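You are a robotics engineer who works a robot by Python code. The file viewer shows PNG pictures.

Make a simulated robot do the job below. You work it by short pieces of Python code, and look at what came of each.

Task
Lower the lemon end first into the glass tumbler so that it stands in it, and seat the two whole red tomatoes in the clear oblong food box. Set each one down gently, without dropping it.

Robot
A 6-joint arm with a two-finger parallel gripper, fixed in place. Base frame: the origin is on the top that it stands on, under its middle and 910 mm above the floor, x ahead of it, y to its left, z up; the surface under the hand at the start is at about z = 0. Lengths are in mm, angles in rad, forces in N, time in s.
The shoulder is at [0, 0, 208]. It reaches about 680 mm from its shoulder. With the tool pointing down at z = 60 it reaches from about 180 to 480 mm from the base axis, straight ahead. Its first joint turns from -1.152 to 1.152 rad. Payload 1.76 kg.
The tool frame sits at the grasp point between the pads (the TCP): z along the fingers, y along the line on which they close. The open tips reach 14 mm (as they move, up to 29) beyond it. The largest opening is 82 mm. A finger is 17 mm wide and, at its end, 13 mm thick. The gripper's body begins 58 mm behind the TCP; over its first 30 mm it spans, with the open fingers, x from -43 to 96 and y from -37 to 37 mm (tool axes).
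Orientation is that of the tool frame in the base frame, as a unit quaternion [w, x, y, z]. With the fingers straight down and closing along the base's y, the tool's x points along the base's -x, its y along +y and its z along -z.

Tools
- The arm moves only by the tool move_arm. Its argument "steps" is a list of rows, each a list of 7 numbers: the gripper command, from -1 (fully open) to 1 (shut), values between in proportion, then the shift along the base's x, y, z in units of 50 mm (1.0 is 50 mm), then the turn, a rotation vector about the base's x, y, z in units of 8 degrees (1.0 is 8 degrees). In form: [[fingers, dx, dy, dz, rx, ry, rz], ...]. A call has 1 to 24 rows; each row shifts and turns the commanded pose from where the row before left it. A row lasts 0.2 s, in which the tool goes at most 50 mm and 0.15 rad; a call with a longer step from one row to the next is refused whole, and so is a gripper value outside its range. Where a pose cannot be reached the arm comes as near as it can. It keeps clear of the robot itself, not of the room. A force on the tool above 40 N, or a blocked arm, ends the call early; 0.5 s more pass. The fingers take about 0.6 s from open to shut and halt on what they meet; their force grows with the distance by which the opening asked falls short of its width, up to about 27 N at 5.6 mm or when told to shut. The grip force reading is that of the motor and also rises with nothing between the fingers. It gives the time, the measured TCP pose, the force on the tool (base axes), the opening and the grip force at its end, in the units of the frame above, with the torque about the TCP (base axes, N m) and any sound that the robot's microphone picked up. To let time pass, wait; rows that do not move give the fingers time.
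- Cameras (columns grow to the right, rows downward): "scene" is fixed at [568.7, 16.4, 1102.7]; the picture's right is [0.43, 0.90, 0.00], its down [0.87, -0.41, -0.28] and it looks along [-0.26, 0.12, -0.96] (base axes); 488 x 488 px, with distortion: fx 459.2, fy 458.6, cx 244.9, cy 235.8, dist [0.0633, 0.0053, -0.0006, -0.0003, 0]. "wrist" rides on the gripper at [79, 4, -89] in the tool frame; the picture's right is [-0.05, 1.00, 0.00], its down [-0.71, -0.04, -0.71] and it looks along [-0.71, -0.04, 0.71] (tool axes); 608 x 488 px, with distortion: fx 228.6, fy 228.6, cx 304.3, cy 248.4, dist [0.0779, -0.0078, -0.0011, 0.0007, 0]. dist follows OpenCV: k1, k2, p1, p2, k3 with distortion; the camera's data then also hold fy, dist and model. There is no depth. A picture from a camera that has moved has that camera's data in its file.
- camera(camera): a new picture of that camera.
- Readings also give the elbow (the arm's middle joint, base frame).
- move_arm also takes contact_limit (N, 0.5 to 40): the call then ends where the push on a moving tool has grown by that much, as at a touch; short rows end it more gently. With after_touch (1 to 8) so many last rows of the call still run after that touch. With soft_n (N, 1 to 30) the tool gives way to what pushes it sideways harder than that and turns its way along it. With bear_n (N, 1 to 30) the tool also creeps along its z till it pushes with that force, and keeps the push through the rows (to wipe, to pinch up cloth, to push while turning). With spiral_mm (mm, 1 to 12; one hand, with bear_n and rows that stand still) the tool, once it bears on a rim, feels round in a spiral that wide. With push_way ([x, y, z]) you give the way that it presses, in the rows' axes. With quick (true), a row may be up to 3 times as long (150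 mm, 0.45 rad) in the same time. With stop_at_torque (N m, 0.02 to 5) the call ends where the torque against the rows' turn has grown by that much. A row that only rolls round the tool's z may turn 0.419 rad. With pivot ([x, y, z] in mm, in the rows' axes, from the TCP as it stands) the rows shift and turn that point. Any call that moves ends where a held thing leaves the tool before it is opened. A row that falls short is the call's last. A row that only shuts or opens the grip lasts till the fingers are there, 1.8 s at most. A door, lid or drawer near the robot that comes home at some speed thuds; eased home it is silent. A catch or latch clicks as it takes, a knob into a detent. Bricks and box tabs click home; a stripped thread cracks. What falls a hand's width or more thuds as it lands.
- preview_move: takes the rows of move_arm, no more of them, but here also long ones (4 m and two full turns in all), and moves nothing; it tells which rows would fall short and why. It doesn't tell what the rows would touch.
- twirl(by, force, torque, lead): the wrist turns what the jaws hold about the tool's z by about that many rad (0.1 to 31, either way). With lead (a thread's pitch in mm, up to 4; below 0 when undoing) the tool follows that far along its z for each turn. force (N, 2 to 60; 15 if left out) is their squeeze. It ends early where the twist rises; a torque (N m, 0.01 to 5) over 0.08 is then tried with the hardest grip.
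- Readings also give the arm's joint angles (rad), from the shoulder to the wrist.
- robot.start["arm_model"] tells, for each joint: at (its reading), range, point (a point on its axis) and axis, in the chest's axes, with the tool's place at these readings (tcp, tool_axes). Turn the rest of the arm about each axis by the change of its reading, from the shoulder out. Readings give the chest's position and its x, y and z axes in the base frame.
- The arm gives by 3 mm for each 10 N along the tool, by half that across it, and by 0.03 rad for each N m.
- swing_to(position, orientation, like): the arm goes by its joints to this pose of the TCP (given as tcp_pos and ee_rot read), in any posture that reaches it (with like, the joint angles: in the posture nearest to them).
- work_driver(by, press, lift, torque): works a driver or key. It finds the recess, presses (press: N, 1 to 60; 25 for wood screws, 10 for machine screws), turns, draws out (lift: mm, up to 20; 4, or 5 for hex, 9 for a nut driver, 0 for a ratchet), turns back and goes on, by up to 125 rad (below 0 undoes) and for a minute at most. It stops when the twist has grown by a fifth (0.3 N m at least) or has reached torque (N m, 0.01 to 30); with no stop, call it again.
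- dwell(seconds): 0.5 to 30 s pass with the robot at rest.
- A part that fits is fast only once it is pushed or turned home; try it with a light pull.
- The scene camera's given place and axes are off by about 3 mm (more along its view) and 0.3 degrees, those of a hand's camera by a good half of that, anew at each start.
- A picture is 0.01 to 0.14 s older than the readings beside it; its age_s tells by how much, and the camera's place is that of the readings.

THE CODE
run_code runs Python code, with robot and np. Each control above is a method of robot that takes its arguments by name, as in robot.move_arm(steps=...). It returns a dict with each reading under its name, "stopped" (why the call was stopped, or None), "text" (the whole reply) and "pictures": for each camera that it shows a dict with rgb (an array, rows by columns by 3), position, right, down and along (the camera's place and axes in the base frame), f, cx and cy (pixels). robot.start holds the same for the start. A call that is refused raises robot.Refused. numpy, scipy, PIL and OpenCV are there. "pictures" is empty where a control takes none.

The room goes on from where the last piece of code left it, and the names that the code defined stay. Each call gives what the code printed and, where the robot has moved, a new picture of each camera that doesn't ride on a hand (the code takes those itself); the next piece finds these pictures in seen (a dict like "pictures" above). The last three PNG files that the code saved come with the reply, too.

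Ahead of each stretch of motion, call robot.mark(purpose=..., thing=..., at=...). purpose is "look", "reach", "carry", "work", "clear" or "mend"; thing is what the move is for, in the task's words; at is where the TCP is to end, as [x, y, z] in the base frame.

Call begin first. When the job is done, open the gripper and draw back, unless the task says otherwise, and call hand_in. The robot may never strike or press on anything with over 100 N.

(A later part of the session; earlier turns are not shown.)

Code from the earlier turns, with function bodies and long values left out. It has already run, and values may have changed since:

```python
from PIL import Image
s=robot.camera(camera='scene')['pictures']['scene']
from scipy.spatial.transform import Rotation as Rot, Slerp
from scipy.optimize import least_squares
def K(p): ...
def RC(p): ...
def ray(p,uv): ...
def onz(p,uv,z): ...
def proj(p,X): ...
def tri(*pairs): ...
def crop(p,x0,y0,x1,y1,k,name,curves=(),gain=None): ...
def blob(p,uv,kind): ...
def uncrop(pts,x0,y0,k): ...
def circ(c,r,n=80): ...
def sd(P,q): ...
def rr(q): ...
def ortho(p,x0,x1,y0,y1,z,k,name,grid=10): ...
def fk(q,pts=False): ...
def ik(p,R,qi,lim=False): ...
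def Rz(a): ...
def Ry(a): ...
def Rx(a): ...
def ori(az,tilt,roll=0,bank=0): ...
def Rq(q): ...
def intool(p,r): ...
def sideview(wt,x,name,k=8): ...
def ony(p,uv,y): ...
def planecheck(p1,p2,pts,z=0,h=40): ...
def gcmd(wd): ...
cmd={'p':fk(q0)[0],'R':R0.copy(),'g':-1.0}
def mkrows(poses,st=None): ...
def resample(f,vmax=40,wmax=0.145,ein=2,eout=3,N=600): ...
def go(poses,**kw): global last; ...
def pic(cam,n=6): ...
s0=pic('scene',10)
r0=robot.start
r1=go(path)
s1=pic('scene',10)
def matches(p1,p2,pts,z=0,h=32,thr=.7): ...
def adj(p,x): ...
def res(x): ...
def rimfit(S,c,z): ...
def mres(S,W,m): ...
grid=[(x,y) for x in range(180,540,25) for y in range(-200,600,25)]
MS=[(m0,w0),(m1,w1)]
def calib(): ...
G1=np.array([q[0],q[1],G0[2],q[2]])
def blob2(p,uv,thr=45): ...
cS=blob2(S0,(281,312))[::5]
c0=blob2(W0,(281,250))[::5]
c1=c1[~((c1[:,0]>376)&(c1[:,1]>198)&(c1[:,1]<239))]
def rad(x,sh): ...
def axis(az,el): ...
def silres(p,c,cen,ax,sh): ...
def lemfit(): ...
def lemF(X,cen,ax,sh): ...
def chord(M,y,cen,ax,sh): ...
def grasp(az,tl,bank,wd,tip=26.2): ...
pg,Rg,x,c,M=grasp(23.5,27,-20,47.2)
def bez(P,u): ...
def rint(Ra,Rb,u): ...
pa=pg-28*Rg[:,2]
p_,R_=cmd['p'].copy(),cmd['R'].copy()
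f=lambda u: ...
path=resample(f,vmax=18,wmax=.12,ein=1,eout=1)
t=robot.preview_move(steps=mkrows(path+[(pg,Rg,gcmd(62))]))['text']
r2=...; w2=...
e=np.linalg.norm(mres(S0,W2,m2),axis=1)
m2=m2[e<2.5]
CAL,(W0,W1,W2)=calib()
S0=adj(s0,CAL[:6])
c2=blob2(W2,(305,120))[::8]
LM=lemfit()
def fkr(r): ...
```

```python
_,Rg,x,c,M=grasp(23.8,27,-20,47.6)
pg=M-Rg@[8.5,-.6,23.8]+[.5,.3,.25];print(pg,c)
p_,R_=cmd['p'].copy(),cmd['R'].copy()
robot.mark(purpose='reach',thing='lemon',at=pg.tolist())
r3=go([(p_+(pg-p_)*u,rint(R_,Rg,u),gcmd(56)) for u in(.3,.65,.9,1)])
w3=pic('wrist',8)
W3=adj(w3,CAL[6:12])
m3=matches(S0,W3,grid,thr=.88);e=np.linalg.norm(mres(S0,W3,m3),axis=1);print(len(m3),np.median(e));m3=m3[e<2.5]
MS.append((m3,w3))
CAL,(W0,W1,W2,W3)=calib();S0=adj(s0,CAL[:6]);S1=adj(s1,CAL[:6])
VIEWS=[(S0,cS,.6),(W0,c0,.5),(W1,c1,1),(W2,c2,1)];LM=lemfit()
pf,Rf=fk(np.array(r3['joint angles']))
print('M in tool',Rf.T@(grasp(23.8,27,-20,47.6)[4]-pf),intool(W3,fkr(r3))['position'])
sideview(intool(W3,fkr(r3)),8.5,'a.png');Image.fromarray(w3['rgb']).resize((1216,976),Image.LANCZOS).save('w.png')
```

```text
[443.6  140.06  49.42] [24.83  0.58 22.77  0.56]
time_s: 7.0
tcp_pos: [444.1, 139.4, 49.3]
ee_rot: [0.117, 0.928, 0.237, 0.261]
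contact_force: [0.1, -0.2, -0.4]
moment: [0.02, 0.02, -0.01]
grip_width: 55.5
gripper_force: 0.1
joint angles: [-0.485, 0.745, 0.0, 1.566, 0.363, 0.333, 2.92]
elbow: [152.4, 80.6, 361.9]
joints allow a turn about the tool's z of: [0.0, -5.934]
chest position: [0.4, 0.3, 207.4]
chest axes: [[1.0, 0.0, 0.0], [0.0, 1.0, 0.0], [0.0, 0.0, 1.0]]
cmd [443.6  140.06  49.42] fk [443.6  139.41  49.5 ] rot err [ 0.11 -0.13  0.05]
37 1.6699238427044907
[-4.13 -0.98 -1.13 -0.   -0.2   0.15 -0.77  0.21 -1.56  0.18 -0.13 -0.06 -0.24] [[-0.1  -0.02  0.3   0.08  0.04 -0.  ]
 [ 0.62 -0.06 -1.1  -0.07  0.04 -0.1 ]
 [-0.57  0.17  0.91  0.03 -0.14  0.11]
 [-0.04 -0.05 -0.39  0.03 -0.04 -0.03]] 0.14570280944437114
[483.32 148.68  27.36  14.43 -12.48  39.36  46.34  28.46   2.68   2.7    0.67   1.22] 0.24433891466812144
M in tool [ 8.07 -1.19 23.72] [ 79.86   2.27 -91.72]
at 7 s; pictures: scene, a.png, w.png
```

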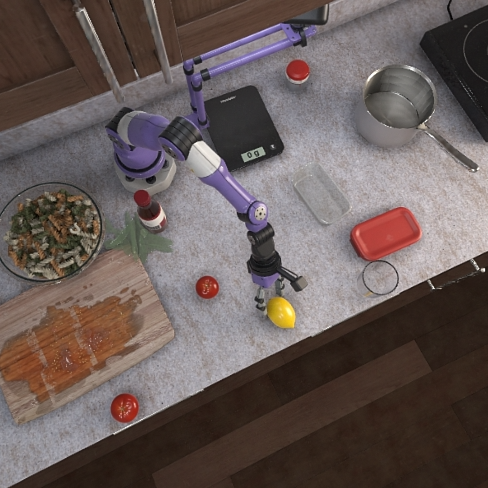

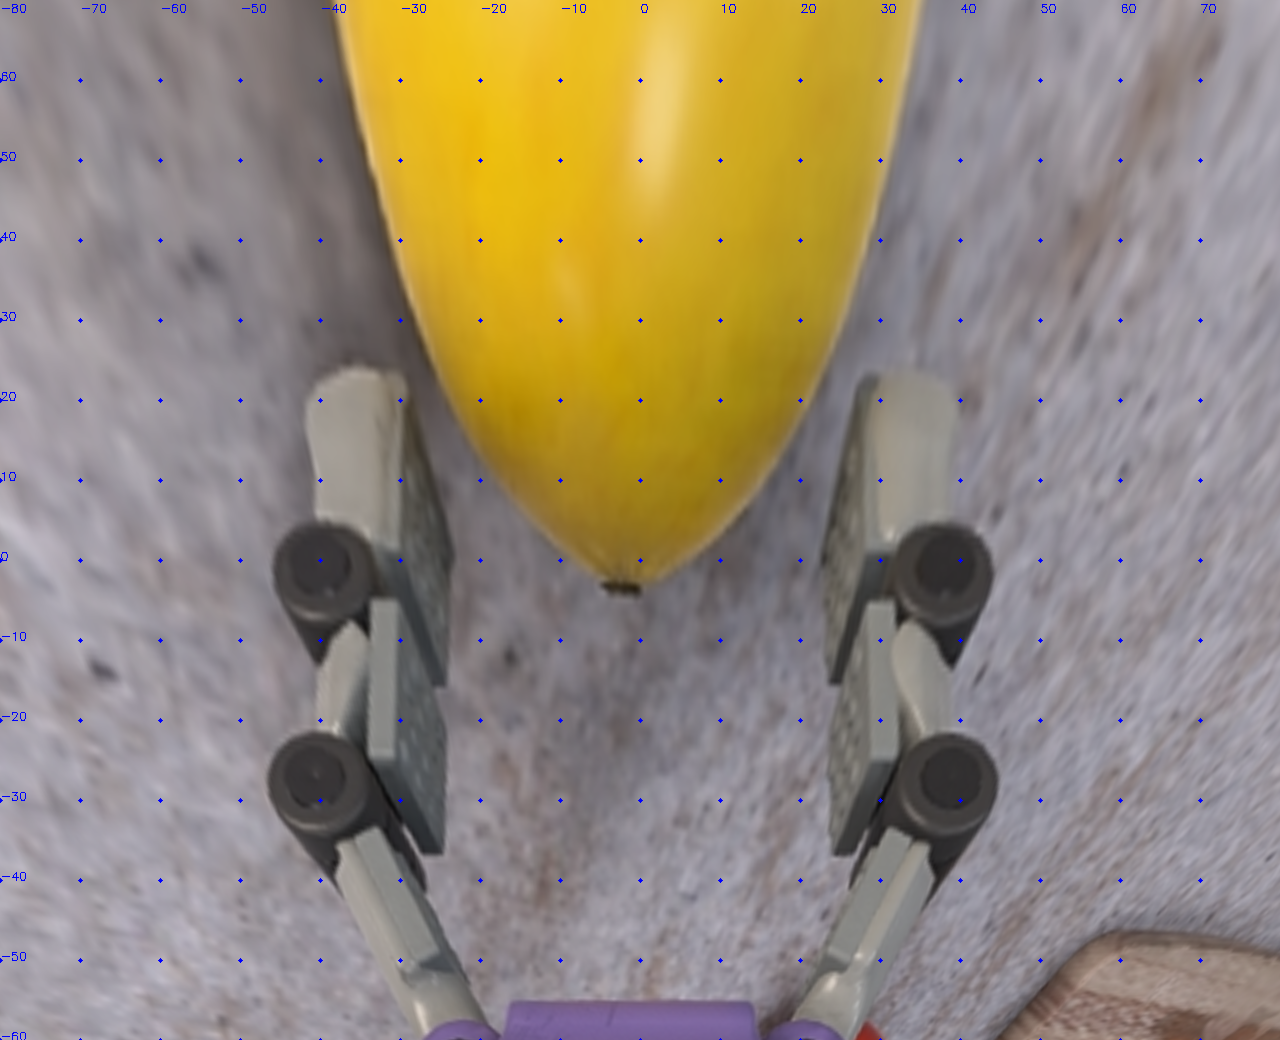

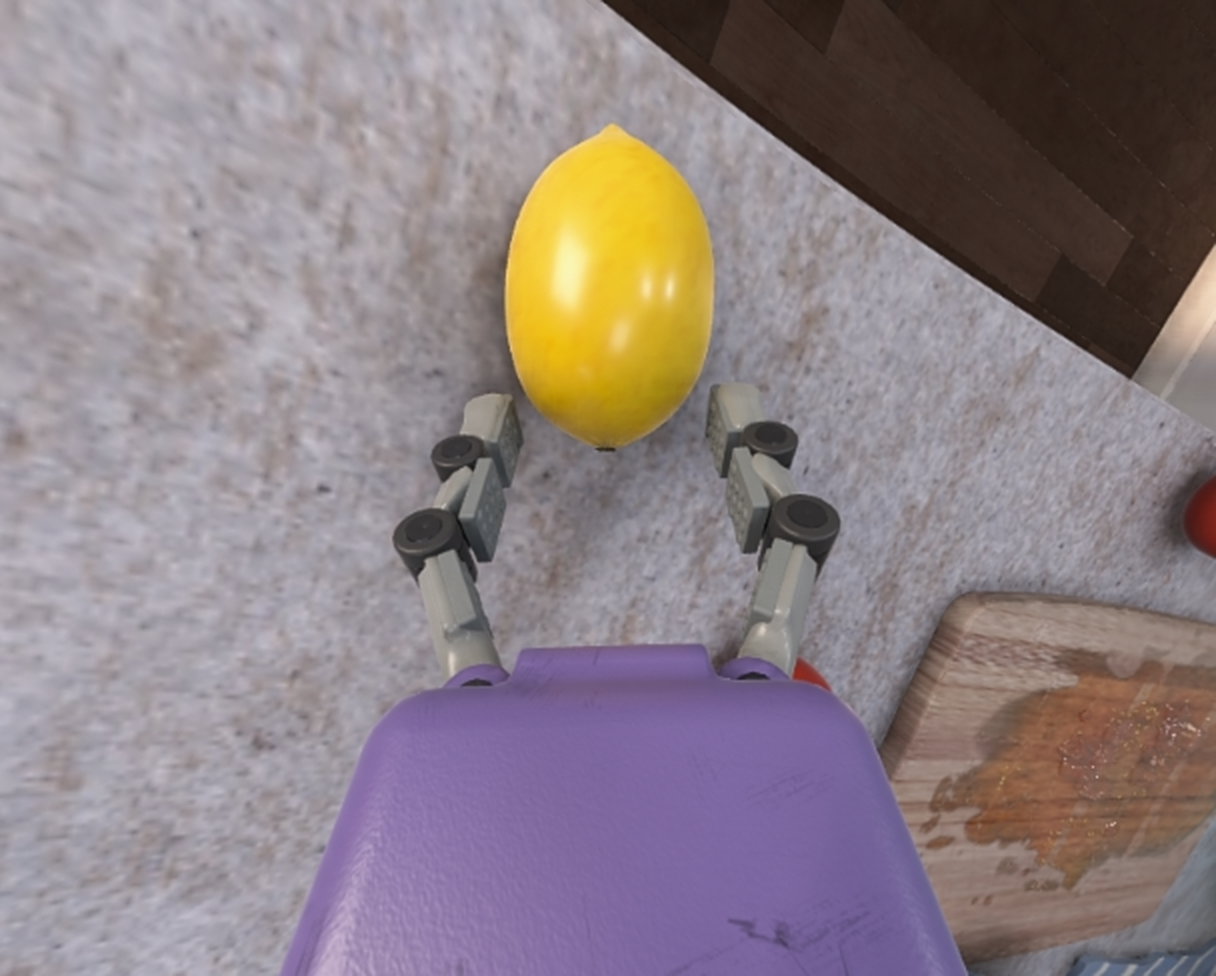

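```python
r4=go([(cmd['p'],cmd['R'],gcmd(40))]*3)
w4=pic('wrist',6)
Image.fromarray(np.hstack([crop(w3,200,40,420,290,3,None),crop(w4,200,40,420,290,3,None)])).save('w.png')
```

```text
time_s: 8.5
tcp_pos: [443.0, 139.7, 49.7]
ee_rot: [0.117, 0.929, 0.235, 0.259]
contact_force: [-0.1, 0.6, 0.6]
mean force: [-0.22, -0.17, 0.96]
moment: [-0.01, 0.01, -0.02]
grip_width: 29.9
gripper_force: 0.5
joint angles: [-0.485, 0.747, 0.0, 1.564, 0.361, 0.335, 2.923]
elbow: [155.0, 78.7, 362.3]
joints allow a turn about the tool's z of: [0.0, -5.934]
chest position: [0.4, 0.3, 207.4]
chest axes: [[1.0, 0.0, 0.0], [0.0, 1.0, 0.0], [0.0, 0.0, 1.0]]
stopped in row 3: the held thing left the tool; the commanded pose is now the measured one
cmd [443.  139.7  49.7] fk [443.46 139.88  48.85] rot err [0. 0. 0.]
at 9 s; pictures: scene, w.png
```

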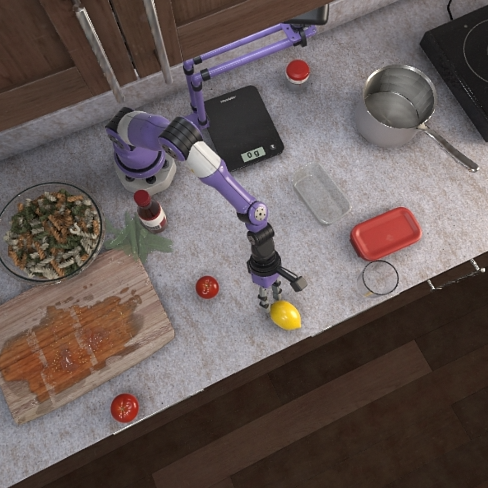

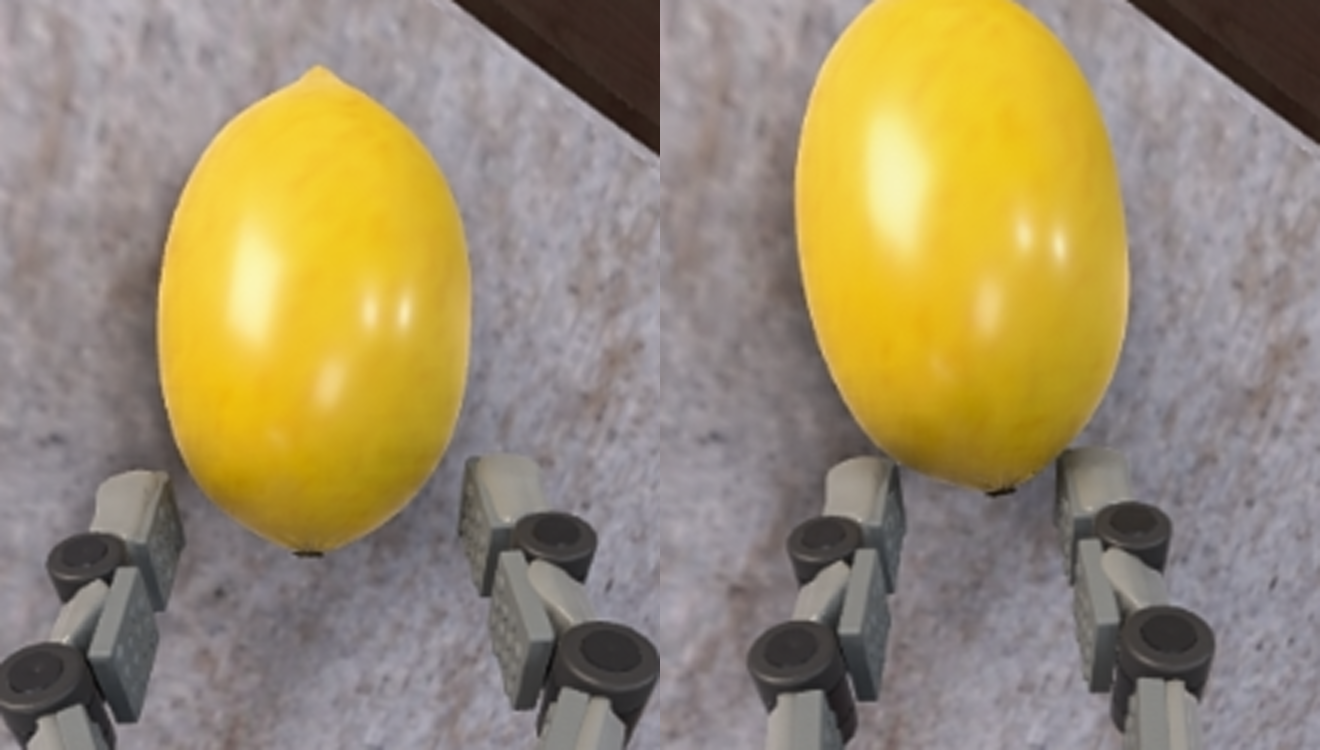

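```python
s4=pic('scene',8);S4=adj(s4,CAL[:6])
def wfix(w,thr=.85):
    W=adj(w,CAL[6:12]);m=matches(S0,W,grid,thr=thr)
    if len(m)<6: print('few matches');return W
    m=m[np.linalg.norm(mres(S0,W,m),axis=1)<4]
    o=least_squares(lambda x:np.r_[(onz(S0,m[:,0],CAL[12])-onz(adj(W,x),m[:,1],CAL[12]))[:,:2].ravel()/.3,x/[1,1,1,.15,.15,.15]],np.zeros(6),loss='soft_l1')
    print('wfix',len(m),o.x);return adj(W,o.x)
W4=wfix(w4)
SH=LM[5:].copy()
def lempose(views,x0):
    f=lambda x:np.concatenate([wt*silres(p,c,x[:3],axis(*x[3:5]),SH) for p,c,wt in views])
    o=least_squares(f,x0,loss='soft_l1',f_scale=.4);print(o.x,o.fun.std());return o.x
L4=lempose([(S4,blob2(S4,(286,315))[::5],.6),(W4,blob2(W4,(300,120))[::8],1)],[494,155,27,24,-15])
ortho(S4,430,570,90,230,27,7,'a.png');Image.fromarray(w4['rgb']).resize((1216,976),Image.LANCZOS).save('w.png')
sideview(intool(W4,fkr(r4)),8.5,'b.png');
for x in range(-24,-6,2): print(x,2*rad(np.array(x*1.),SH),(rad(np.array(x+.5),SH)-rad(np.array(x-.5),SH)))
```

```text
wfix 49 [-1.02  1.34  0.11  0.06  0.08 -0.12]
[493.06 154.59  26.61  27.39 -11.8 ] 0.21005922909821695
-24 46.27748973363379 0.6277676162329051
-22 48.58733482455224 0.5294752238192473
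-20 50.527307357847825 0.44243068744516734
-18 52.13860510522676 0.3648687345500612
-16 53.456603727034505 0.29559970854688444
-14 54.51276193802443 0.23382968000940352
-12 55.33597613430004 0.17905701670348506
-10 55.953620780624995 0.1310149109591805
-8 56.39242684362478 0.08964654268215
at 9 s; pictures: a.png, w.png, b.png
```

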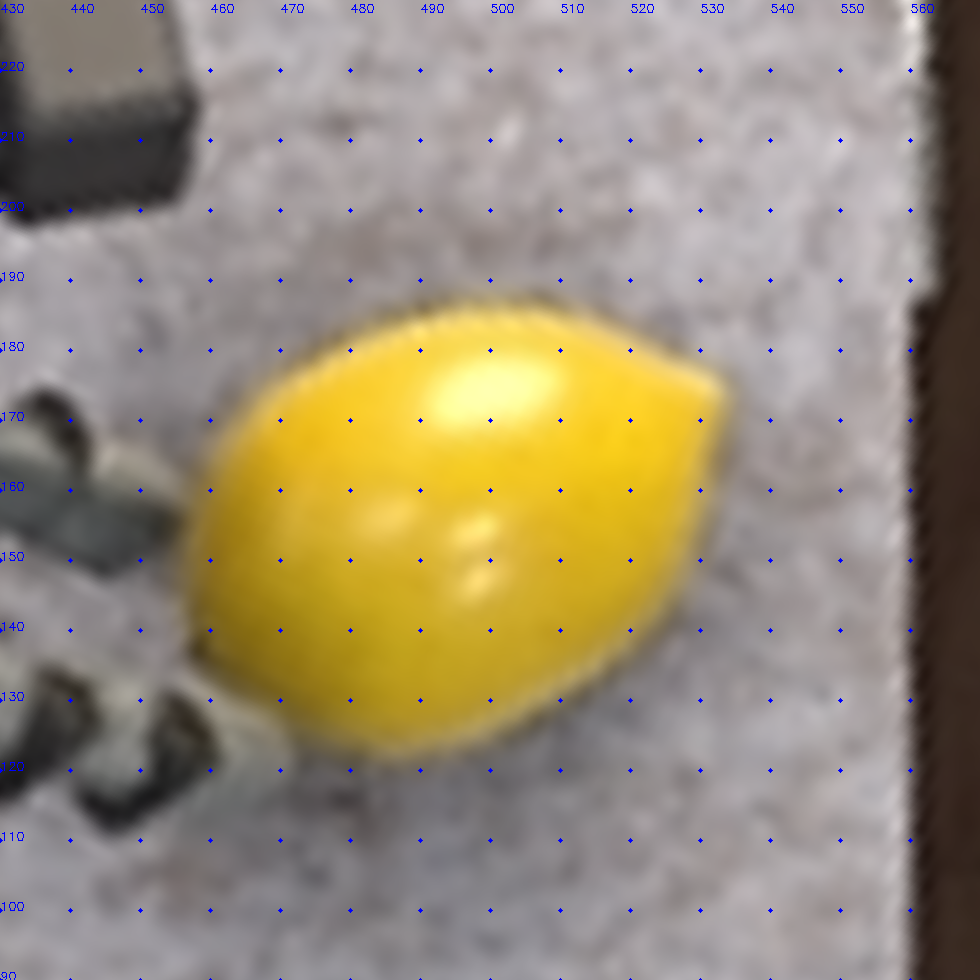

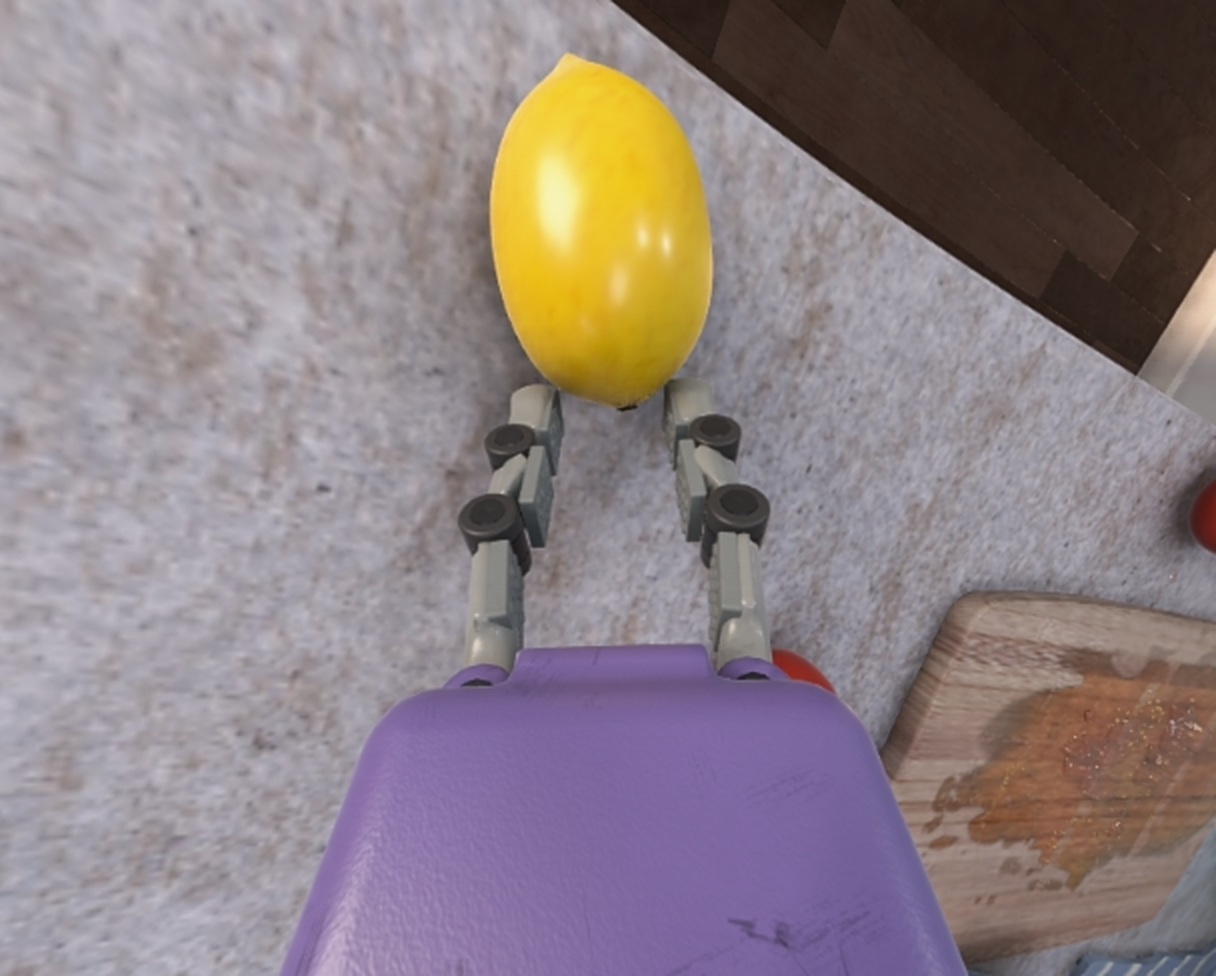

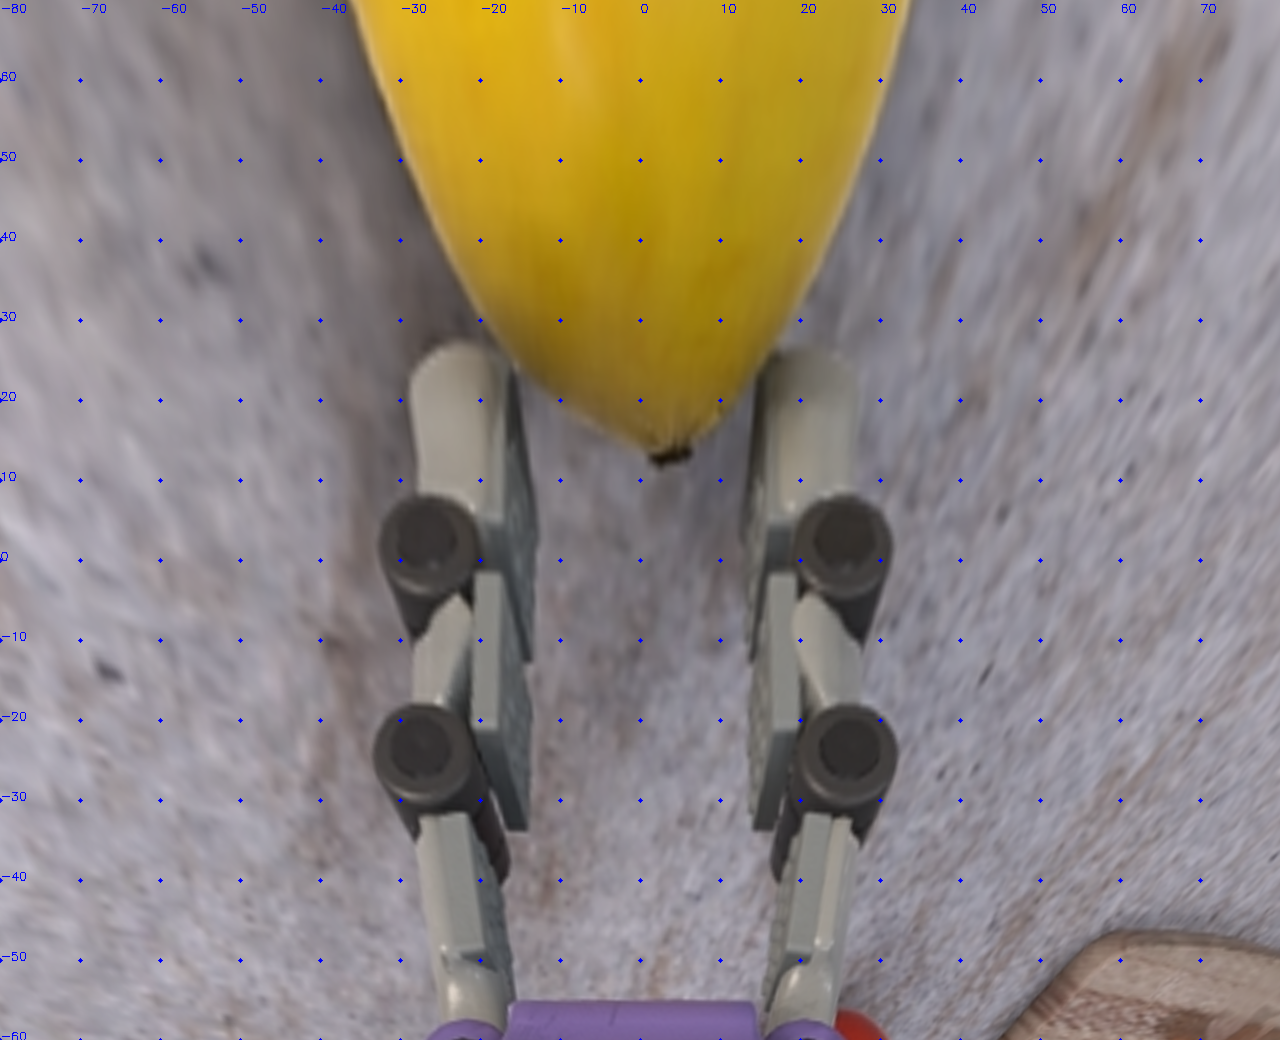

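```python
LM[:5]=L4;LM[2]=27.1
for az,tl,bank in[(24,27,-20),(26,27,-20),(27,26,-20),(26,27,-17),(28,26,-20)]:
    p,R,x,c,M=grasp(az,tl,bank,54.3,23);a=R.T@axis(*LM[3:5])
    low=min((p+R@[xx,yy,23])[2] for xx in(-8.5,8.5) for yy in(-45,45))
    print(az,bank,p,round(x,1),c,np.degrees([np.arctan2(a[0],a[2]),np.arcsin(a[1])]),ik(p,R,[-.3,.8,0,1.4,0,-.5,3])[0],round(low,1))
```

```text
24 -20 [461.17 146.59  45.44] -14.7 [26.28  0.23 28.02  0.29] [53.   -7.14] [-0.48  0.82  0.    1.44  0.37  0.38  2.89] 7.2
26 -20 [461.43 145.77  45.5 ] -14.6 [26.52  0.23 27.78  0.28] [52.35 -5.29] [-0.47  0.81  0.    1.45  0.34  0.36  2.87] 7.2
27 -20 [461.78 145.6   45.82] -14.5 [26.63  0.23 27.67  0.27] [53.03 -4.37] [-0.46  0.82  0.    1.44  0.33  0.38  2.85] 7.5
26 -17 [461.84 145.    45.82] -14.6 [26.59  0.23 27.71  0.27] [52.09 -4.73] [-0.43  0.8   0.    1.45  0.27  0.38  2.88] 9.4
28 -20 [461.9  145.2   45.85] -14.5 [26.74  0.23 27.56  0.26] [52.7  -3.45] [-0.46  0.81  0.    1.45  0.32  0.38  2.83] 7.5
at 9 s; pictures: none, as the robot has not moved
```

```python
_,Rg,x,c,M=grasp(23.5,31,-18,54.3,23);a=Rg.T@axis(*LM[3:5])
pg=M-Rg@[8.5,-1.0,23.0]
print(pg,x,c,np.degrees([np.arctan2(a[0],a[2]),np.arcsin(a[1])]),ik(pg,Rg,[-.3,.8,0,1.4,0,-.5,3])[0],min((pg+Rg@[xx,yy,23])[2] for xx in(-8.5,8.5) for yy in(-45,45)))
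pf,Rf=fk(np.array(r4['joint angles']));cmd['p']=(pf+np.array(r4['tcp_pos']))/2
p_,R_=cmd['p'].copy(),cmd['R'].copy()
path=[(p_,R_,gcmd(64))]+[(p_+(pg-p_)*u,rint(R_,Rg,u),gcmd(64)) for u in(.15,.5,.85,1)]
t=robot.preview_move(steps=mkrows(path))['text'];print(t)
if t.startswith('every'):
    robot.mark(purpose='mend',thing='lemon',at=pg.tolist())
    r=go(path[:1])
    if r['grip_width']>58:
        r5=go(path[1:])
        w5=pic('wrist',6);W5=wfix(w5);s5=pic('scene',6);S5=adj(s5,CAL[:6])
        L5=lempose([(S5,blob2(S5,(286,315))[::5],.6),(W5,blob2(W5,(300,150))[::8],1)],L4)
        LM[:5]=L5;pf,Rf=fk(np.array(r5['joint angles']))
        print('M in tool',Rf.T@(grasp(23.5,31,-18,54.3)[4]-pf),intool(W5,fkr(r5))['position'])
        sideview(intool(W5,fkr(r5)),8.5,'a.png');Image.fromarray(w5['rgb']).resize((1216,976),Image.LANCZOS).save('w.png')
```

```text
[460.88 144.58  44.73] -14.713778414695243 [26.27  0.23 28.03  0.29] [48.9  -7.26] [-0.45  0.79  0.    1.53  0.3   0.26  2.93] 7.911375949413461
every row is in reach
time_s: 9.2
tcp_pos: [443.0, 139.7, 49.7]
ee_rot: [0.116, 0.929, 0.235, 0.259]
contact_force: [-0.1, -0.5, -0.2]
mean force: [0.31, -0.03, 0.1]
moment: [-0.03, 0.04, 0.01]
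grip_width: 64.2
gripper_force: 0.0
joint angles: [-0.483, 0.747, 0.0, 1.564, 0.361, 0.335, 2.923]
elbow: [155.0, 78.7, 362.3]
joints allow a turn about the tool's z of: [0.0, -5.934]
chest position: [0.4, 0.3, 207.4]
chest axes: [[1.0, 0.0, 0.0], [0.0, 1.0, 0.0], [0.0, 0.0, 1.0]]
cmd [443.23 139.79  49.27] fk [443.73 139.    48.85] rot err [0.11 0.03 0.03]
time_s: 10.3
tcp_pos: [460.6, 144.7, 43.7]
ee_rot: [0.094, 0.923, 0.236, 0.288]
contact_force: [-0.5, 0.0, 0.0]
moment: [0.0, -0.01, 0.03]
grip_width: 64.2
gripper_force: 0.2
joint angles: [-0.45, 0.791, 0.0, 1.524, 0.3, 0.264, 2.93]
elbow: [165.1, 77.6, 349.7]
joints allow a turn about the tool's z of: [0.0, -5.934]
chest position: [0.4, 0.3, 207.4]
chest axes: [[1.0, 0.0, 0.0], [0.0, 1.0, 0.0], [0.0, 0.0, 1.0]]
cmd [460.88 144.58  44.73] fk [461.15 144.34  43.8 ] rot err [-0.09  0.12  0.12]
wfix 35 [-1.09  0.63  0.27  0.05  0.03 -0.12]
[493.03 154.71  27.38  27.36 -12.49] 0.1989806501921949
M in tool [ 9.22 -1.01 21.67] [ 79.65   2.01 -91.77]
at 10 s; pictures: scene, a.png, w.png
```

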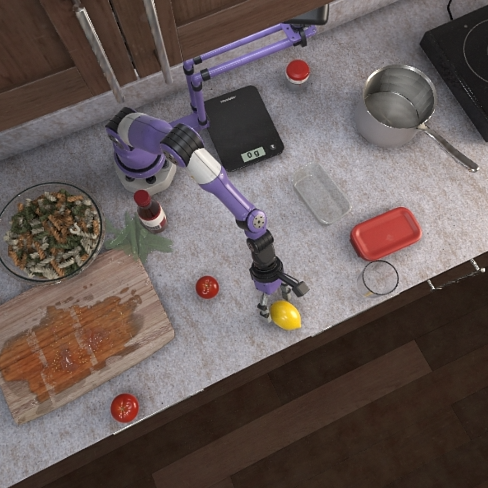

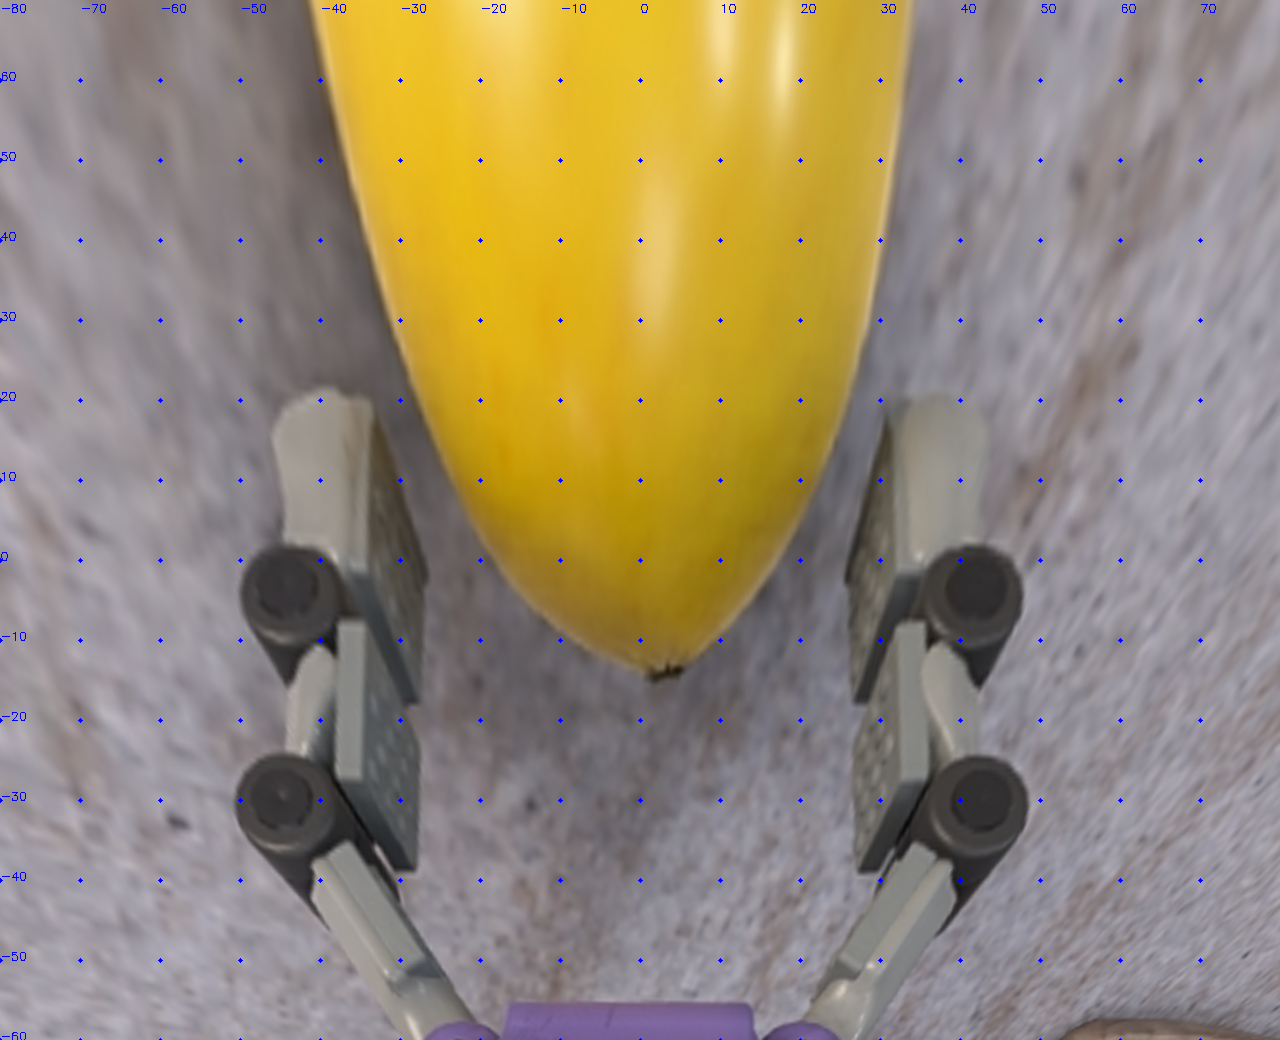

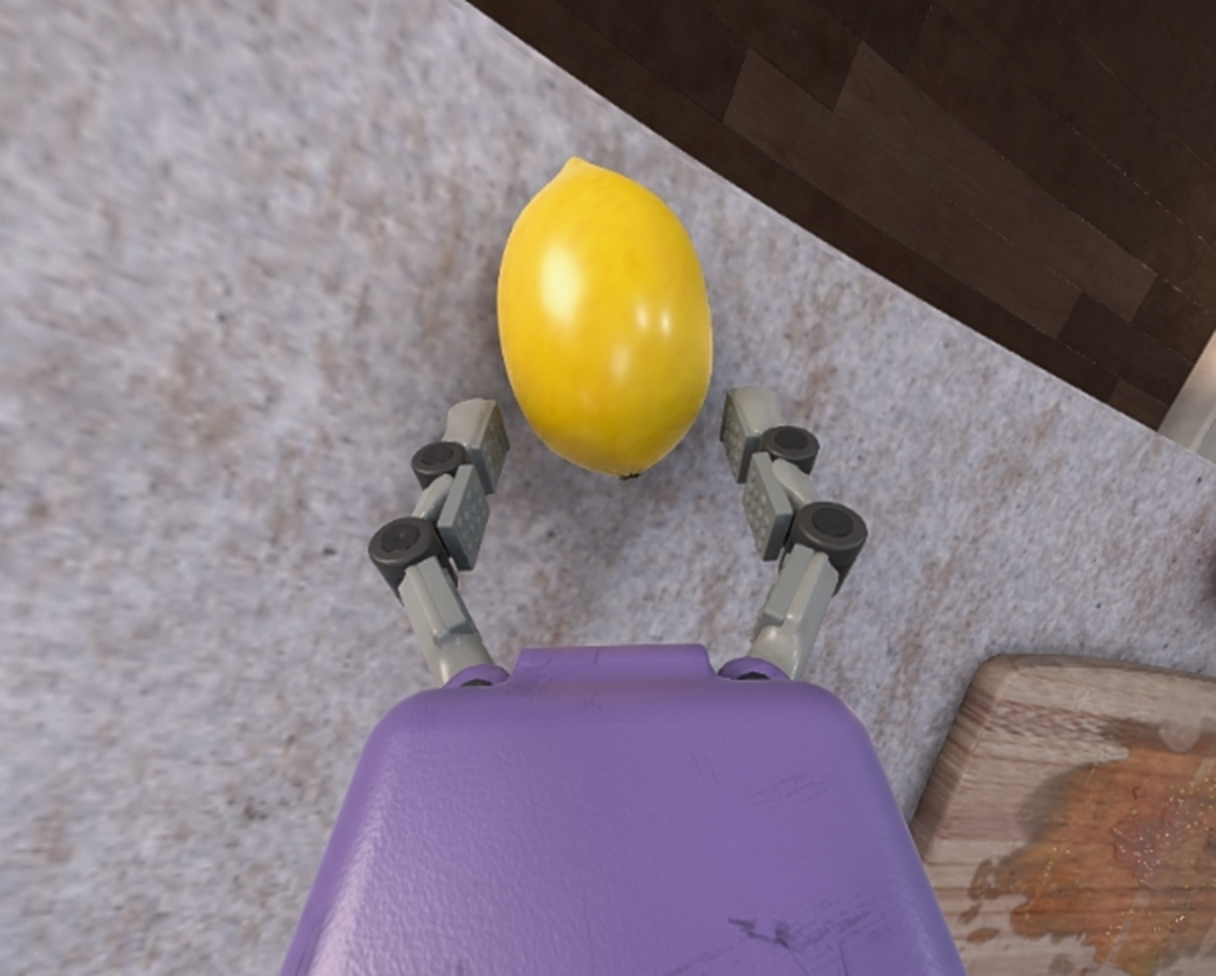

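```python
r6=go([(cmd['p'],cmd['R'],gcmd(48))])
w6=pic('wrist',1)
w6b=pic('wrist',6)
Image.fromarray(np.hstack([crop(x,200,40,420,290,2,None) for x in (w5,w6,w6b)])).save('w.png')
rr_=robot.camera(camera='wrist');print(rr_['text'])
```

```text
time_s: 11.1
tcp_pos: [460.9, 144.9, 45.8]
ee_rot: [0.095, 0.923, 0.235, 0.289]
contact_force: [-0.5, 0.6, 0.7]
mean force: [-0.29, 0.13, 0.59]
moment: [-0.01, 0.03, -0.02]
grip_width: 49.9
gripper_force: 12.4
joint angles: [-0.452, 0.789, 0.0, 1.527, 0.304, 0.262, 2.93]
elbow: [163.3, 77.5, 353.1]
joints allow a turn about the tool's z of: [0.0, -5.934]
chest position: [0.4, 0.3, 207.4]
chest axes: [[1.0, 0.0, 0.0], [0.0, 1.0, 0.0], [0.0, 0.0, 1.0]]
cmd [460.88 144.58  44.73] fk [460.84 144.2   44.27] rot err [-0.14 -0.03 -0.  ]
taken
at 11 s; pictures: scene, w.png
```

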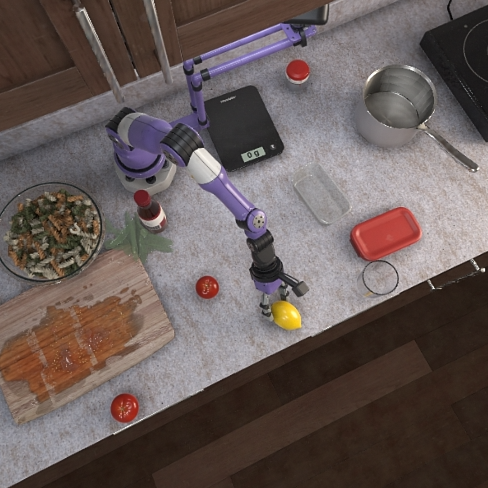

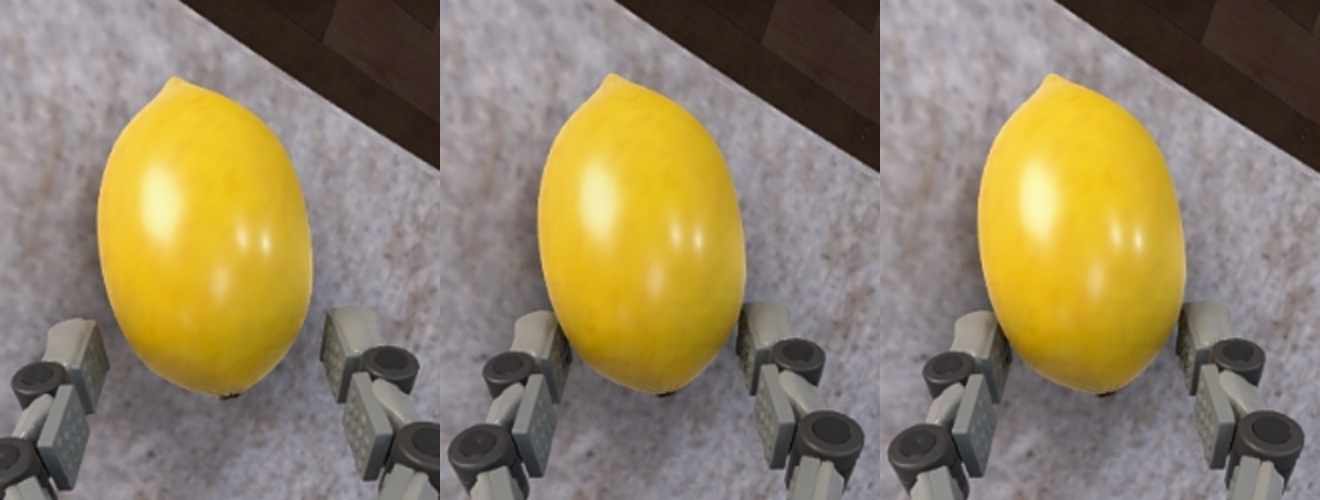

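```python
s6=pic('scene',6);S6=adj(s6,CAL[:6]);q,_=rimfit(S6,G1,90.4);G1=np.array([q[0],q[1],90.4,q[2]]);print(G1)
robot.mark(purpose='carry',thing='lemon',at=[501,368,112])
p_,R_=cmd['p'].copy(),cmd['R'].copy()
r7=go([(p_+np.array([-4*u*u,3*u*u,18*u]),R_,gcmd(48)) for u in(.12,.4,.75,1)])
w7=pic('wrist',6)
Image.fromarray(np.hstack([crop(x,200,40,420,290,3,None) for x in (w6b,w7)])).save('w.png')
def outline(w):
    c=blob2(w,(302,165));return c,np.array([c[:,0].min(),c[:,0].max(),c[:,1].min(),c[:,1].max()])
for x in(w5,w6,w6b,w7):print(outline(x)[1])
```

```text
[512.51 376.07  90.4   38.6 ]
time_s: 12.3
tcp_pos: [456.8, 147.3, 63.0]
ee_rot: [0.095, 0.923, 0.234, 0.29]
contact_force: [-0.7, -0.1, 0.1]
moment: [-0.01, 0.0, -0.01]
grip_width: 46.7
gripper_force: 0.5
joint angles: [-0.464, 0.733, 0.0, 1.541, 0.312, 0.302, 2.927]
elbow: [156.3, 76.0, 363.5]
joints allow a turn about the tool's z of: [0.0, -5.934]
chest position: [0.4, 0.3, 207.4]
chest axes: [[1.0, 0.0, 0.0], [0.0, 1.0, 0.0], [0.0, 0.0, 1.0]]
stopped in row 4: the held thing left the tool; the commanded pose is now the measured one
cmd [456.8 147.3  63. ] fk [457.31 147.53  62.89] rot err [0. 0. 0.]
[248.12 355.62  78.12 237.62]
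[248.12 352.12  76.62 236.38]
[248.12 352.12  76.62 236.38]
[254.88 350.38 110.88 236.12]
at 12 s; pictures: scene, w.png
```

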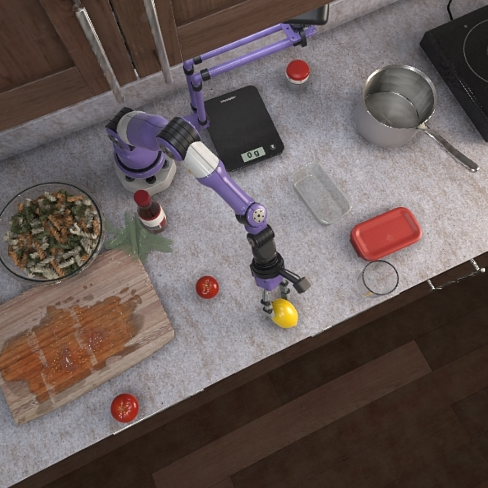

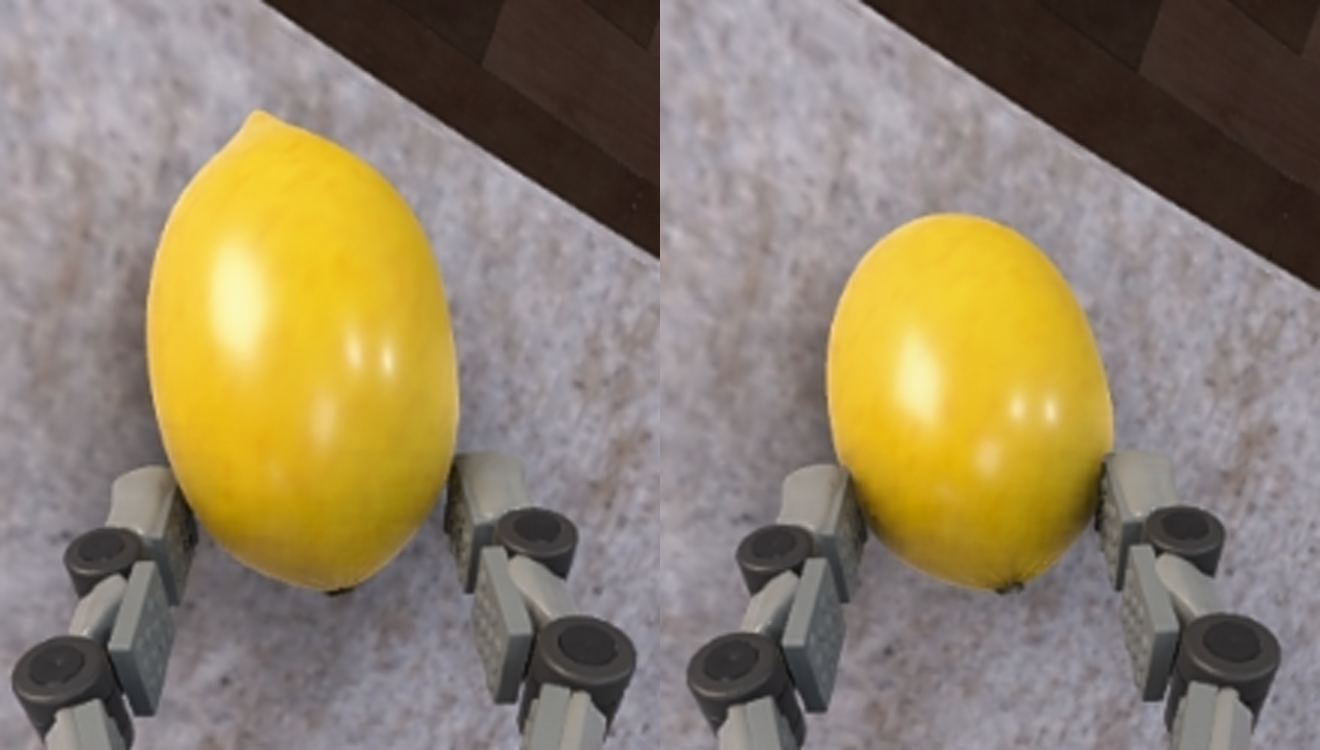

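```python
w7=pic('wrist',6);W7=wfix(w7);s7=pic('scene',6);S7=adj(s7,CAL[:6])
c=blob2(W7,(300,170))[::8];c=c[~((c[:,1]>188)&(c[:,1]<215))]
L7=lempose([(S7,blob2(S7,(286,315))[::5],.6),(W7,c,1)],L5)
print(L5)
print('stem',tri((W7,uncrop([(1008-660,586)],200,40,3)[0]),(S7,proj(S7,L7[:3]-39*axis(*L7[3:5]))[0])),L7[:3]-39*axis(*L7[3:5]))
pf,Rf=fk(np.array(r7['joint angles']))
for xx in(8.5,0,-8.5):
    M=pf+Rf@[xx,-1,24.3];print(xx,M,(M-L7[:3])@axis(*L7[3:5]))
    try:print(chord(M,Rf[:,1],L7[:3],axis(*L7[3:5]),SH))
    except Exception as e:print(e)
ortho(S7,430,570,90,230,27,7,'a.png');Image.fromarray(w7['rgb']).resize((1216,976),Image.LANCZOS).save('w.png')
Image.fromarray(np.vstack([crop(x,190,170,430,280,5,None) for x in (w6b,w7)])).save('b.png')
```

```text
wfix 49 [-1.4   0.63 -0.08 -0.02  0.04 -0.12]
[487.81 152.17  30.72  24.96 -29.99] 1.2719255499699909
[493.03 154.71  27.38  27.36 -12.49]
stem (array([456.9 , 137.79,  51.03]), [array([ 0.1, -0.6]), array([-0.1, -0.1])]) [457.18 137.92  50.21]
8.5 [477.13 151.63  46.95] -16.6928763572924
[24.64  0.51 24.68  0.56]
0 [470.99 147.48  42.78] -20.945397536257783
[24.78  0.48 24.54  0.54]
-8.5 [464.86 143.33  38.62] -25.19791871522322
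[21.96  0.72 21.43  0.79]
at 12 s; pictures: a.png, w.png, b.png
```

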